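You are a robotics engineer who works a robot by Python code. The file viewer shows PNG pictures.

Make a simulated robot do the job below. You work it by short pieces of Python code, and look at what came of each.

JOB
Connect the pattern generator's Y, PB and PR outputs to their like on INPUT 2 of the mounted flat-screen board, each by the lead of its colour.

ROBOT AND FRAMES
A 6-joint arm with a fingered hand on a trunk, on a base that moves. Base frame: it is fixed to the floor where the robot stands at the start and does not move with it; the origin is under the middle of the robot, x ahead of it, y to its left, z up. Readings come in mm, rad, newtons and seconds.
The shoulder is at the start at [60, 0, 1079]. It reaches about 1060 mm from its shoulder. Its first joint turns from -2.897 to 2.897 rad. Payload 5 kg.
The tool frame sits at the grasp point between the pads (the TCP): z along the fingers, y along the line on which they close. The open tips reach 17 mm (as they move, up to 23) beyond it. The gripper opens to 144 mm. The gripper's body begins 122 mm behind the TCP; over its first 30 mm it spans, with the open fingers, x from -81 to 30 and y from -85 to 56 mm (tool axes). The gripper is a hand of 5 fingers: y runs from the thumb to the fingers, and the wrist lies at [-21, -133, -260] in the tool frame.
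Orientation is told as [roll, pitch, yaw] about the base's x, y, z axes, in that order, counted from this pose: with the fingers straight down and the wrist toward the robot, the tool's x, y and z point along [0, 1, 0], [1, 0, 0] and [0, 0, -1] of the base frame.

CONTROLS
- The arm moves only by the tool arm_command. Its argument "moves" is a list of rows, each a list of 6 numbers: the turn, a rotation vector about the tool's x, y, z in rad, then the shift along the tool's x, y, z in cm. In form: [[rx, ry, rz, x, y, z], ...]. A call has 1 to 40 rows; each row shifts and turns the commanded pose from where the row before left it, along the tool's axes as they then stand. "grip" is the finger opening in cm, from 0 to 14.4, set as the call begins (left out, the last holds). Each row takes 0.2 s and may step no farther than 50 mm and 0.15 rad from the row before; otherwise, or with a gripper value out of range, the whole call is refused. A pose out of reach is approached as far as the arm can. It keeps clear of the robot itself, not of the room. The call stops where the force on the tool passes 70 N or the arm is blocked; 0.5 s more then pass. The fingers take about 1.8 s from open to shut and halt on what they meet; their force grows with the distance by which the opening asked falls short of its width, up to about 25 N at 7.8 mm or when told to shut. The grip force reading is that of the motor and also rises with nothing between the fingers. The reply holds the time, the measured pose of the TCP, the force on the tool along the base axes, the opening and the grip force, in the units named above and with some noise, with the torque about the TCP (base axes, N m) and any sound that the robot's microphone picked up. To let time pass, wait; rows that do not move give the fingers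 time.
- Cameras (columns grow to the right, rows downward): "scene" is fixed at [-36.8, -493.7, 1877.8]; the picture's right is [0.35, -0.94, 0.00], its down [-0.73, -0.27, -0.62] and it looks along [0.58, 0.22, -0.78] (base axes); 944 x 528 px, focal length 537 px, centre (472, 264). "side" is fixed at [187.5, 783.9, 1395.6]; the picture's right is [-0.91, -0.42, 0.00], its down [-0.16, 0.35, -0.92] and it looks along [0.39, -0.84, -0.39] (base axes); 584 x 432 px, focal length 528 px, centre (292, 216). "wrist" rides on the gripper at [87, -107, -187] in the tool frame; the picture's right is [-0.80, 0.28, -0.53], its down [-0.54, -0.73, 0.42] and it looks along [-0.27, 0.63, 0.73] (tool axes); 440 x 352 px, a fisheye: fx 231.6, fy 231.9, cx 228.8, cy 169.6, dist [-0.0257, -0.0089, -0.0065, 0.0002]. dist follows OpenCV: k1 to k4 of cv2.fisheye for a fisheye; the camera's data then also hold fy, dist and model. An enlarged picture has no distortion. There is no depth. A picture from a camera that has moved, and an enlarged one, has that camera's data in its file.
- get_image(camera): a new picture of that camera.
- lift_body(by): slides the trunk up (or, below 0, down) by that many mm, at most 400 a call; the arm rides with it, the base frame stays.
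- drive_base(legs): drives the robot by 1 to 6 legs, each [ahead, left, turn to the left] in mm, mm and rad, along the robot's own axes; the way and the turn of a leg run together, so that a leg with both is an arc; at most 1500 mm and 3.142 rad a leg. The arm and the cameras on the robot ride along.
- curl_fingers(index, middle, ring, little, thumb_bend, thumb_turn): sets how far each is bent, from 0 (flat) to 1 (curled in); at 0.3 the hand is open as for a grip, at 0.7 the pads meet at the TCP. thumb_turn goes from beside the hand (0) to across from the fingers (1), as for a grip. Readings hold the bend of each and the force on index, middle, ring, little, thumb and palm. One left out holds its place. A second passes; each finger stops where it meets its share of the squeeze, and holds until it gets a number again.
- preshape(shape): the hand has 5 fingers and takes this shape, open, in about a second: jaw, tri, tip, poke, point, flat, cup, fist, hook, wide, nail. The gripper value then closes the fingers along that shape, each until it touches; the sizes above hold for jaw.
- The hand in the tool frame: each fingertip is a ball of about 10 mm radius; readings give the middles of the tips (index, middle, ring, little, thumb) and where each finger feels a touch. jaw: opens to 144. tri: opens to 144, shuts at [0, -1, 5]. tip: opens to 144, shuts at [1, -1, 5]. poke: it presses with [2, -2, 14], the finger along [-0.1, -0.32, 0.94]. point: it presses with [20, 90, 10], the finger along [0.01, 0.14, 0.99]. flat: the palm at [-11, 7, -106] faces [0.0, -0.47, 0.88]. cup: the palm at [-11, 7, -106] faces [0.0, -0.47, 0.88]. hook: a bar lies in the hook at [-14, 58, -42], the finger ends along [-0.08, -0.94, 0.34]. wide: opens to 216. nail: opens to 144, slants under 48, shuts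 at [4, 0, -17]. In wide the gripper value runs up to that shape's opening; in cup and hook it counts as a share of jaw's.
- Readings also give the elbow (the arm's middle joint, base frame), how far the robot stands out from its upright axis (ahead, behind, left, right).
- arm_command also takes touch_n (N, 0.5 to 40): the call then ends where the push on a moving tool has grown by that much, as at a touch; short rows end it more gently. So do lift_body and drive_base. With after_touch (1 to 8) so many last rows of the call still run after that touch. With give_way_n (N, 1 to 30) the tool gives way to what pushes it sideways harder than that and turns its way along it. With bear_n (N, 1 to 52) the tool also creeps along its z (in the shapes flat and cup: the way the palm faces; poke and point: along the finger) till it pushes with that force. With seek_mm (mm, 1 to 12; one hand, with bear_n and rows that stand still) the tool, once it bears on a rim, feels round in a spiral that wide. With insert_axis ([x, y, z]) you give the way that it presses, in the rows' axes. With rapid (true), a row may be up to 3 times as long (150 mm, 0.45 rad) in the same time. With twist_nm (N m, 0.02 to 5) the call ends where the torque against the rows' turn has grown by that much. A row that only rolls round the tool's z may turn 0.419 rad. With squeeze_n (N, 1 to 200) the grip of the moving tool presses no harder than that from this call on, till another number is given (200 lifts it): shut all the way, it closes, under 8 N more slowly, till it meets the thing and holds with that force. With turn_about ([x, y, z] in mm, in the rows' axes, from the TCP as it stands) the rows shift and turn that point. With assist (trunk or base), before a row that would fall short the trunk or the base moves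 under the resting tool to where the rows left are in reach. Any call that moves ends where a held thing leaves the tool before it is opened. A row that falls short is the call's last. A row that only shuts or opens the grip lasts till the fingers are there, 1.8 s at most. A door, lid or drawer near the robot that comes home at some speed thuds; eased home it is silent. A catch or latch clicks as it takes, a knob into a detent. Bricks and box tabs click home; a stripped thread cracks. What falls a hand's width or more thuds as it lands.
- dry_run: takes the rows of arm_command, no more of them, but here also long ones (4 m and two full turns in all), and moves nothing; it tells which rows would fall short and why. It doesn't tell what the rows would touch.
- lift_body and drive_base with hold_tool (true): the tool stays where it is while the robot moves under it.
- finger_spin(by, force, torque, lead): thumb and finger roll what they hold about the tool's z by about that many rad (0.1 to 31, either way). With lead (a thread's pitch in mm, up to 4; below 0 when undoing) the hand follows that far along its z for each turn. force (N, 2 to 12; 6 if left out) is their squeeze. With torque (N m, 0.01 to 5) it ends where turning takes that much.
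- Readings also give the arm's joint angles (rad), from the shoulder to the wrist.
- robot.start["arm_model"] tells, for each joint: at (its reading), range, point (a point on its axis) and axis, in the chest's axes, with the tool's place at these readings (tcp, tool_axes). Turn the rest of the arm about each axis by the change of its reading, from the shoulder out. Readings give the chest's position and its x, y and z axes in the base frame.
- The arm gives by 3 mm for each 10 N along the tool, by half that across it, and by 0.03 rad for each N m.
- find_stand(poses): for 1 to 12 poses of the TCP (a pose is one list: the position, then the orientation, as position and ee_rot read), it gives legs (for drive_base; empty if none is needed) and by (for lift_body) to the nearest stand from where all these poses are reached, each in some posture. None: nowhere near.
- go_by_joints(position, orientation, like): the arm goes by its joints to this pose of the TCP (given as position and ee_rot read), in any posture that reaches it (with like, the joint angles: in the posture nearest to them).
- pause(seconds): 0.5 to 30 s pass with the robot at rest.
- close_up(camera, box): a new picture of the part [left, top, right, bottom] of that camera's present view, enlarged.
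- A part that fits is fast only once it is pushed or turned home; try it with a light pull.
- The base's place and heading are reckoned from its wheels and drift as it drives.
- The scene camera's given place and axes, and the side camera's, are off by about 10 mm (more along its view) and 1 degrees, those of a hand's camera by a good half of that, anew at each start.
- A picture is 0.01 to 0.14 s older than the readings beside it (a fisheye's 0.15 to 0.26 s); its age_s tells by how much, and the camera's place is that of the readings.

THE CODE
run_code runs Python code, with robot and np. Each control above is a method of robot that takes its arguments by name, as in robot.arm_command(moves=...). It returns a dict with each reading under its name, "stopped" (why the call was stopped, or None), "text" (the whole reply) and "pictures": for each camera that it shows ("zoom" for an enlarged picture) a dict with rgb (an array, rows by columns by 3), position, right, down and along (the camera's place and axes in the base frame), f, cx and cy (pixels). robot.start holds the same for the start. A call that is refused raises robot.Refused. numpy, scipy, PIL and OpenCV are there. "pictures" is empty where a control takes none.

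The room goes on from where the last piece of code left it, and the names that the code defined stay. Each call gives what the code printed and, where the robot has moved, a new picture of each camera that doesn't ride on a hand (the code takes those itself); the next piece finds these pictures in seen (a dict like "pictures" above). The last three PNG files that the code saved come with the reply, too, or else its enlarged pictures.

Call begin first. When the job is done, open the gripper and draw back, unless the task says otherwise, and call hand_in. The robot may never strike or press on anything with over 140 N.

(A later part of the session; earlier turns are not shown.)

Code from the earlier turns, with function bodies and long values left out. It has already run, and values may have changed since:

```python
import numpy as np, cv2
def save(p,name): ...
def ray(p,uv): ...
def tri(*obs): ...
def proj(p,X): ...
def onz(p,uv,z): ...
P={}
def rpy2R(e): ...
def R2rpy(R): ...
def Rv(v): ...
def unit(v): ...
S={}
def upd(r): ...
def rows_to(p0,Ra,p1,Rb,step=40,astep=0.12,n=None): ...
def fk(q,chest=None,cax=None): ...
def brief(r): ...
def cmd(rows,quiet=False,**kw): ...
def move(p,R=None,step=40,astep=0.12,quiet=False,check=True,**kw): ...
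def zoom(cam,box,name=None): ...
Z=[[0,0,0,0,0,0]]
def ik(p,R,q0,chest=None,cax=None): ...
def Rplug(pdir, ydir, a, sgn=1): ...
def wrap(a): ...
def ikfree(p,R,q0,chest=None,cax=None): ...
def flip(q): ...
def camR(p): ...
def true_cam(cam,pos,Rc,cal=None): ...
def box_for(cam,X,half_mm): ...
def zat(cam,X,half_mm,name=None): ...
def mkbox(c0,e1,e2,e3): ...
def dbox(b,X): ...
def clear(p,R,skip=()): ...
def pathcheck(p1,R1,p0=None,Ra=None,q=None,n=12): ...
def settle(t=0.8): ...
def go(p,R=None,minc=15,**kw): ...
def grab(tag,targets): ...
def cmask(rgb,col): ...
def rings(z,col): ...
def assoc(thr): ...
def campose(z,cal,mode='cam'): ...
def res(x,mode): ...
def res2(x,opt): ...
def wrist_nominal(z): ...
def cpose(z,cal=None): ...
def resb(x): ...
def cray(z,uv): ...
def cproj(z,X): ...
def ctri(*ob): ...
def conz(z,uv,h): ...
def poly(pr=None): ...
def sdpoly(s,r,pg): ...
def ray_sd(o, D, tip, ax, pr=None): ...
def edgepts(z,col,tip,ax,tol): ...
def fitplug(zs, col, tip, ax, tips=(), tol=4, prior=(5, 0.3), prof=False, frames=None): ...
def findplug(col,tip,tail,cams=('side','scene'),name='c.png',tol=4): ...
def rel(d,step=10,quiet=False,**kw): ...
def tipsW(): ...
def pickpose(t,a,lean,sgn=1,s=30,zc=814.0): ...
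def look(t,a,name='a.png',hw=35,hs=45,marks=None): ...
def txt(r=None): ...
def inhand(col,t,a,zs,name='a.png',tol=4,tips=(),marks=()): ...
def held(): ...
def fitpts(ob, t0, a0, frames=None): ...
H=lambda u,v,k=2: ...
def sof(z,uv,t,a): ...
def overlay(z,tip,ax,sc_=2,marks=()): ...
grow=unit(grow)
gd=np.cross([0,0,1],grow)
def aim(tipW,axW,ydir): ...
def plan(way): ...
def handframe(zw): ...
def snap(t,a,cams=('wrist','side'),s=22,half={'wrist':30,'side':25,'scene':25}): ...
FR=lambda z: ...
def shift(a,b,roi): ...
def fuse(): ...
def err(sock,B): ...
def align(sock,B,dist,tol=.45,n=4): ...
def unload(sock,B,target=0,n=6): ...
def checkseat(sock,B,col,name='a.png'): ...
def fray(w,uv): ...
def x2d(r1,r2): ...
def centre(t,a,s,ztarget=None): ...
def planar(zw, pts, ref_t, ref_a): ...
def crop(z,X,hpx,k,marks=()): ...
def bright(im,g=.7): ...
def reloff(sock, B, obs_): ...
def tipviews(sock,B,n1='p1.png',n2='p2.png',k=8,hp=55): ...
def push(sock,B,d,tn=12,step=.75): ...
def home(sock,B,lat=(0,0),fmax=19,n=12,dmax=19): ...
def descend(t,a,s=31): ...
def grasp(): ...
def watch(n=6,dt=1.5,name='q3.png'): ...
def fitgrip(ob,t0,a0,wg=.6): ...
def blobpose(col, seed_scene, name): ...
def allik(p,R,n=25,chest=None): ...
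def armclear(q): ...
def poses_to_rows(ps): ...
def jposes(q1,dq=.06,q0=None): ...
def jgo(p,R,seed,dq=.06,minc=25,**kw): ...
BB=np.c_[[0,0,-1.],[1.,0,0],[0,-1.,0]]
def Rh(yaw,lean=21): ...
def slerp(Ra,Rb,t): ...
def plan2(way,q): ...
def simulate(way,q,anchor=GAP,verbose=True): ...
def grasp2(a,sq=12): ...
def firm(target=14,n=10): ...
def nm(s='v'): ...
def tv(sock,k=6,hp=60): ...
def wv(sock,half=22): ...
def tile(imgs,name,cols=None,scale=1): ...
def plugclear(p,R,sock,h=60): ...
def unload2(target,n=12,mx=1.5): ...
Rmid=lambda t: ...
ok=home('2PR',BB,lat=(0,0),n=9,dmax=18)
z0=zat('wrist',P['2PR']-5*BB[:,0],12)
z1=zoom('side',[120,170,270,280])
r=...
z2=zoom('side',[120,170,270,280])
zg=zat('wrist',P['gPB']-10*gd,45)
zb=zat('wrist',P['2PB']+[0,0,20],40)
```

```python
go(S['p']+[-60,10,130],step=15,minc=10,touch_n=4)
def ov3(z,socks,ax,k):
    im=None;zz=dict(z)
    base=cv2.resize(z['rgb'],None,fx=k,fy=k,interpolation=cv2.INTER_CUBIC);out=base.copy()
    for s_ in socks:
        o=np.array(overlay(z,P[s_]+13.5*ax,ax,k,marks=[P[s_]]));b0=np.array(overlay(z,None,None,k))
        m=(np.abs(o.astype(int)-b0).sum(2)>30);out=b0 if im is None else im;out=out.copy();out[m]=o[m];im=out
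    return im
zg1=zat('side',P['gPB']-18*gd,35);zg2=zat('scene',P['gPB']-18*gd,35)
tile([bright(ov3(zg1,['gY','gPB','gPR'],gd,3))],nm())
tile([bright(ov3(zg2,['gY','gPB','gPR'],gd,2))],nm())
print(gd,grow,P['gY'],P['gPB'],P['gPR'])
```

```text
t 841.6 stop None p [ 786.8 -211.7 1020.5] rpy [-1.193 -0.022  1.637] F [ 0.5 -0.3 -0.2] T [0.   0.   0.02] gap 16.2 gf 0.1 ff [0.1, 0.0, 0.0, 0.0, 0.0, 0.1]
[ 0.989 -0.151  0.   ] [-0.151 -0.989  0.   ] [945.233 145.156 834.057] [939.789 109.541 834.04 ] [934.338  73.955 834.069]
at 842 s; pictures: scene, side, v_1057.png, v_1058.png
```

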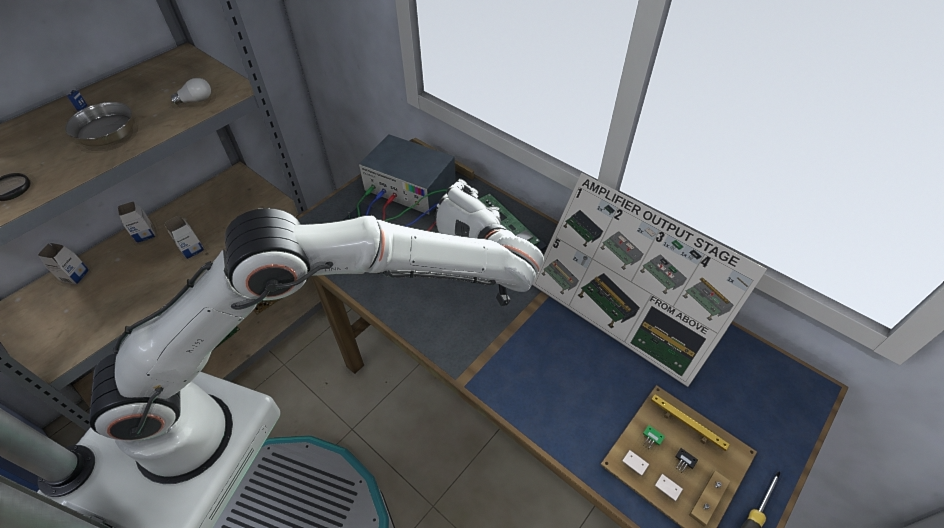

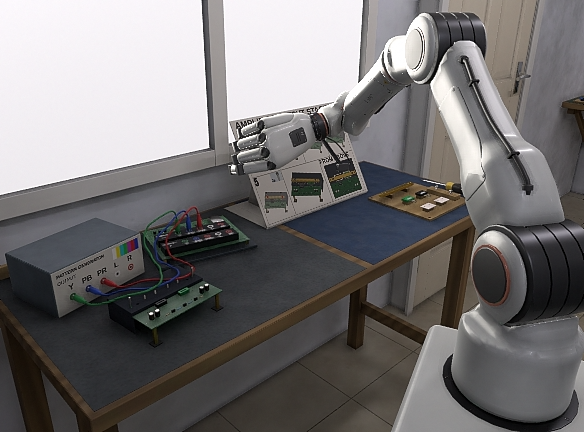

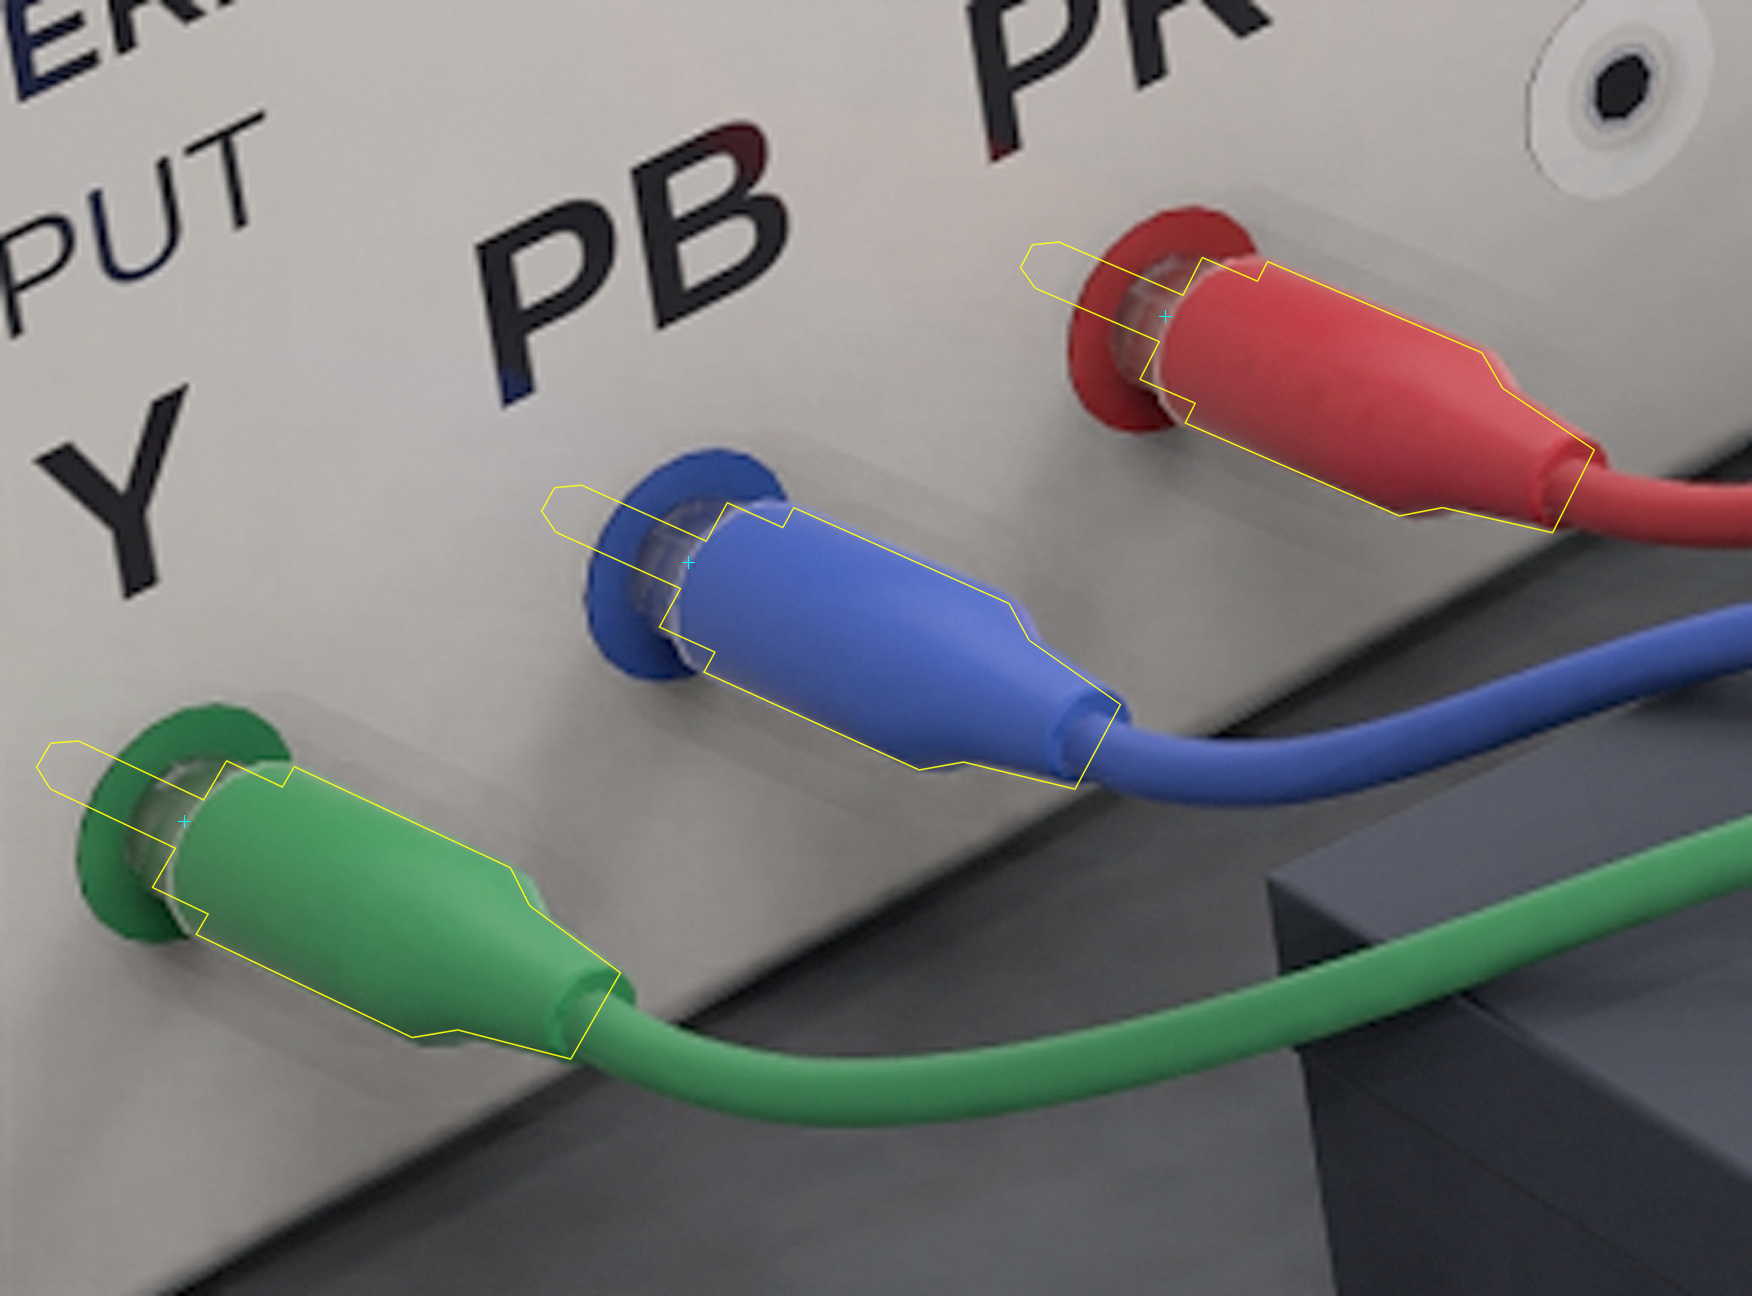

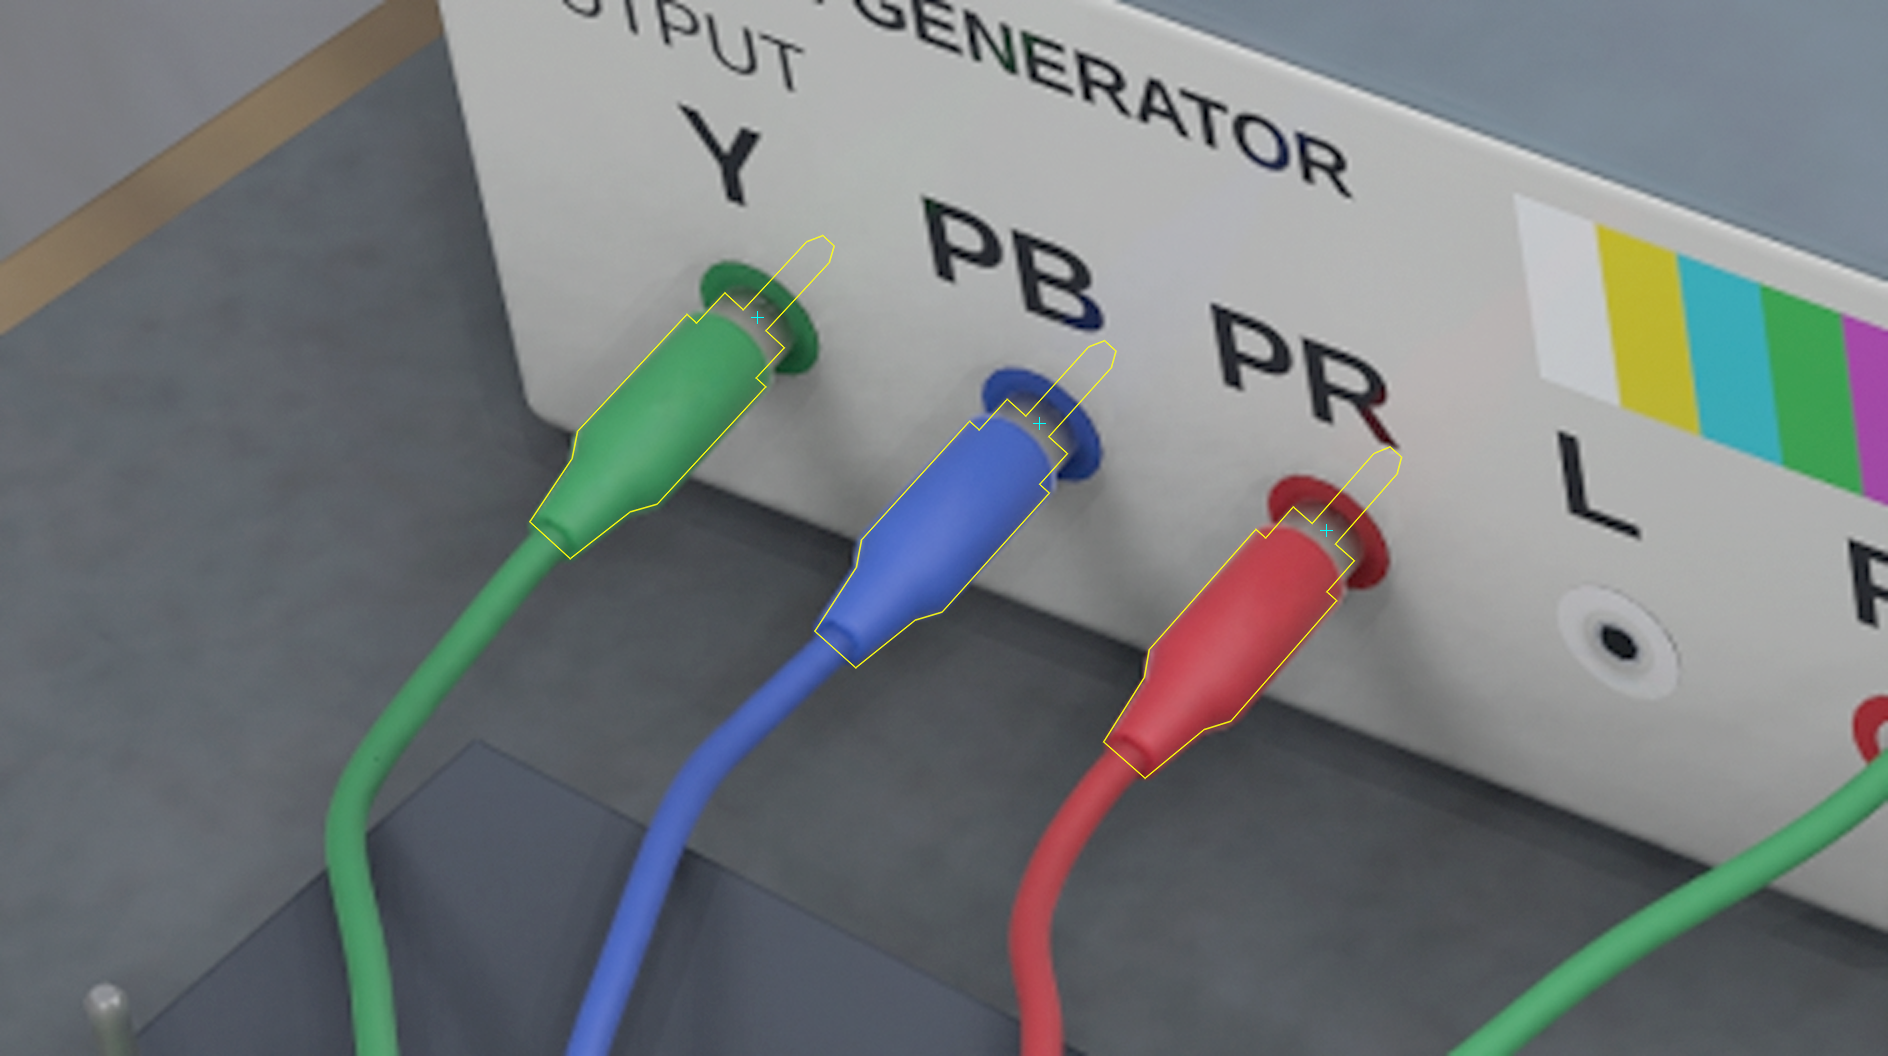

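```python
go([600,-60,1130],step=25,minc=30)
r=upd(robot.preshape(shape='jaw'))
cmd(Z*5,grip=10)
robot.pause(seconds=3)
a1=robot.get_image(camera='side')['pictures']['side']['rgb'];a0=robot.start['pictures']['side']['rgb']
b1=robot.get_image(camera='scene')['pictures']['scene']['rgb'];b0=robot.start['pictures']['scene']['rgb']
tile([a0,a1],nm('cmp'),scale=1.5)
tile([b0,b1],nm('cmp'))
z=zoom('side',[50,185,270,345]);tile([bright(z['rgb'])],nm('fin'),scale=2)
```

```text
t 845.7 stop None p [ 598.6  -61.3 1130.9] rpy [-1.193 -0.022  1.637] F [-0.2  0.   0.9] T [ 0.    0.03 -0.01] gap 16.2 gf 0.1 ff [0.0, 0.0, 0.0, 0.0, 0.1, 0.0]
t 848.8 stop None p [ 598.6  -61.3 1130.9] rpy [-1.193 -0.023  1.638] F [0.  0.9 0. ] T [-0.02  0.01 -0.02] gap 100.1 gf 0.1 ff [0.1, 0.1, 0.1, 0.1, 0.0, 0.0]
at 852 s; pictures: scene, side, cmp_1059.png, cmp_1060.png, fin_1061.png
```

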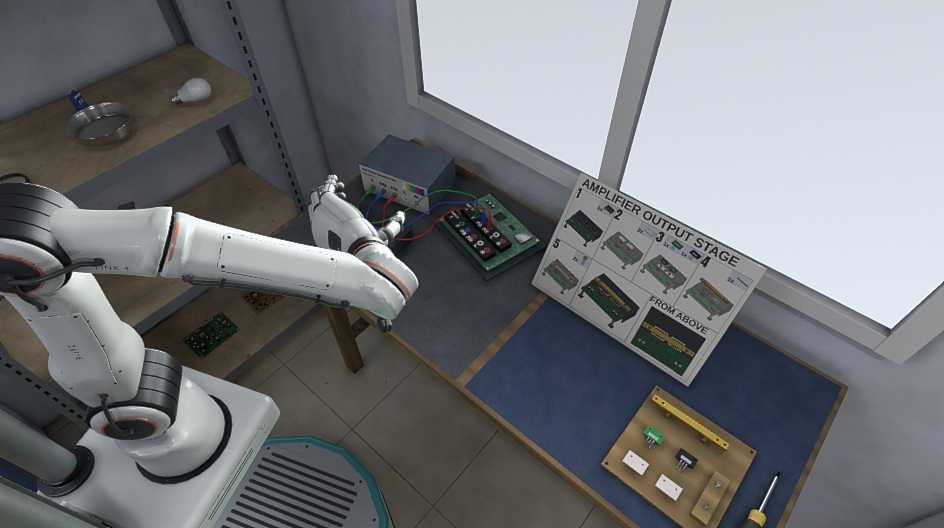

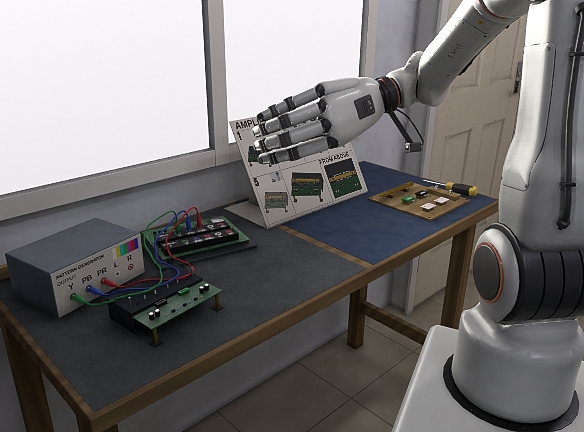

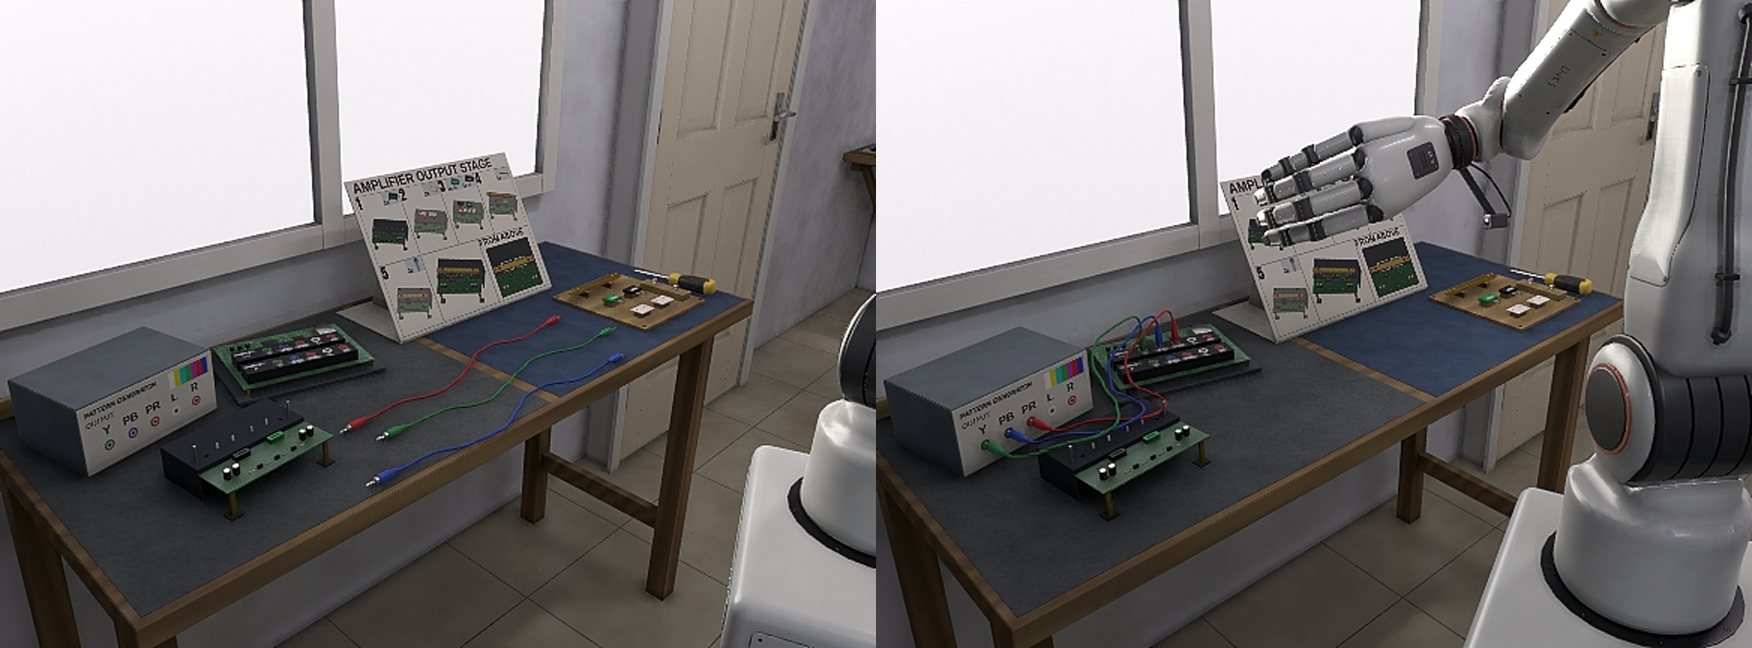

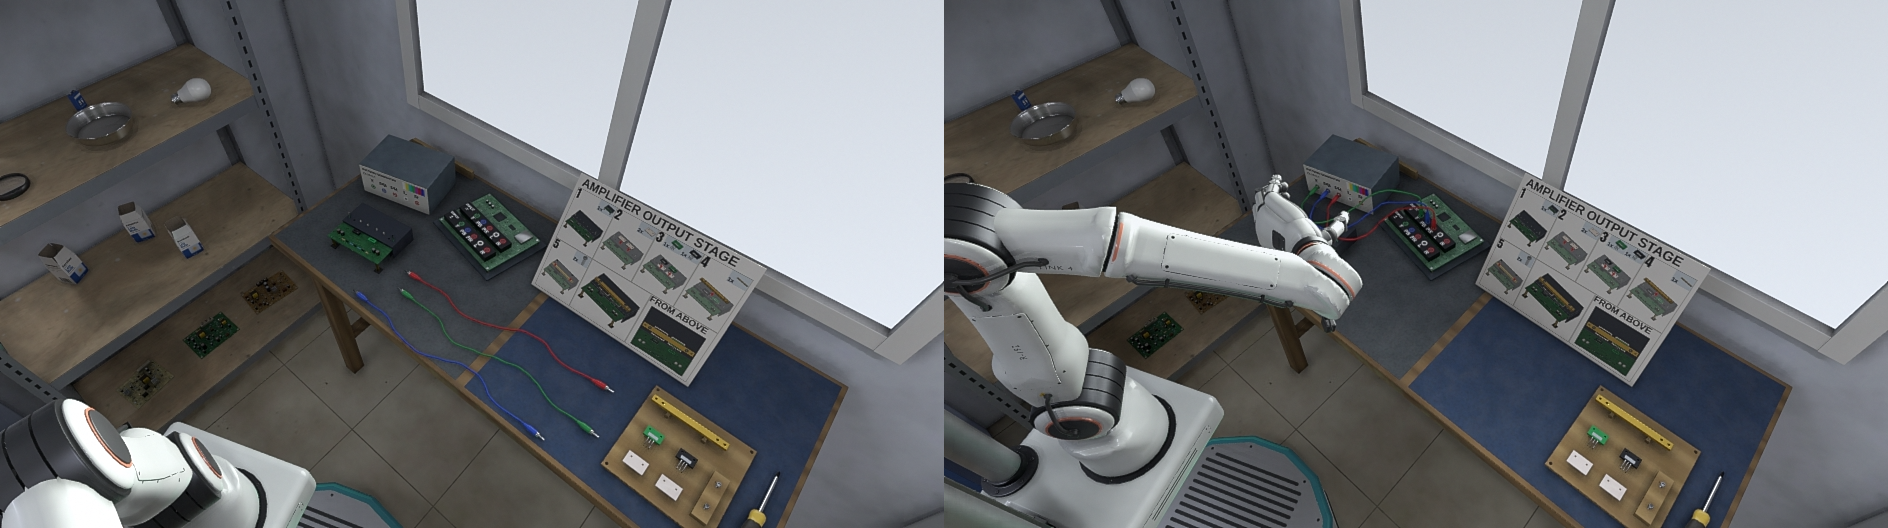

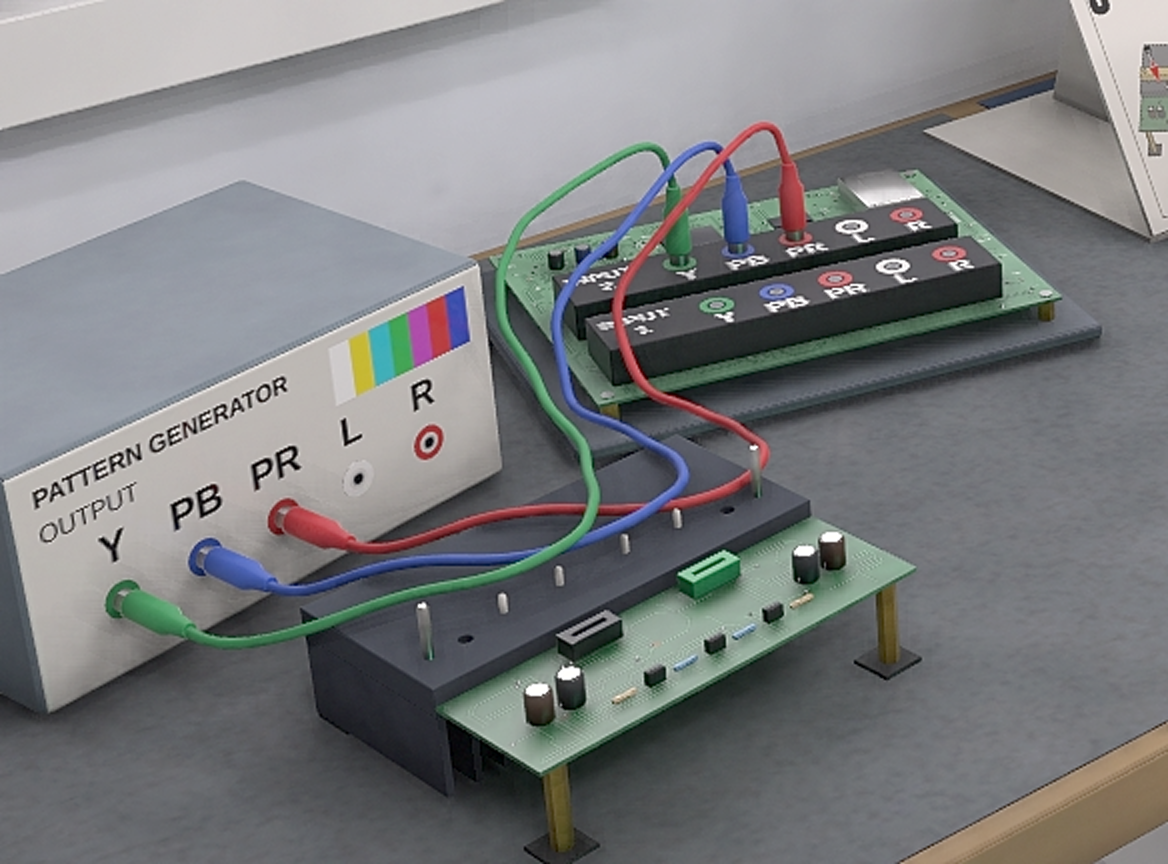

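Request:
hand_in()

```text
Handed in.
```

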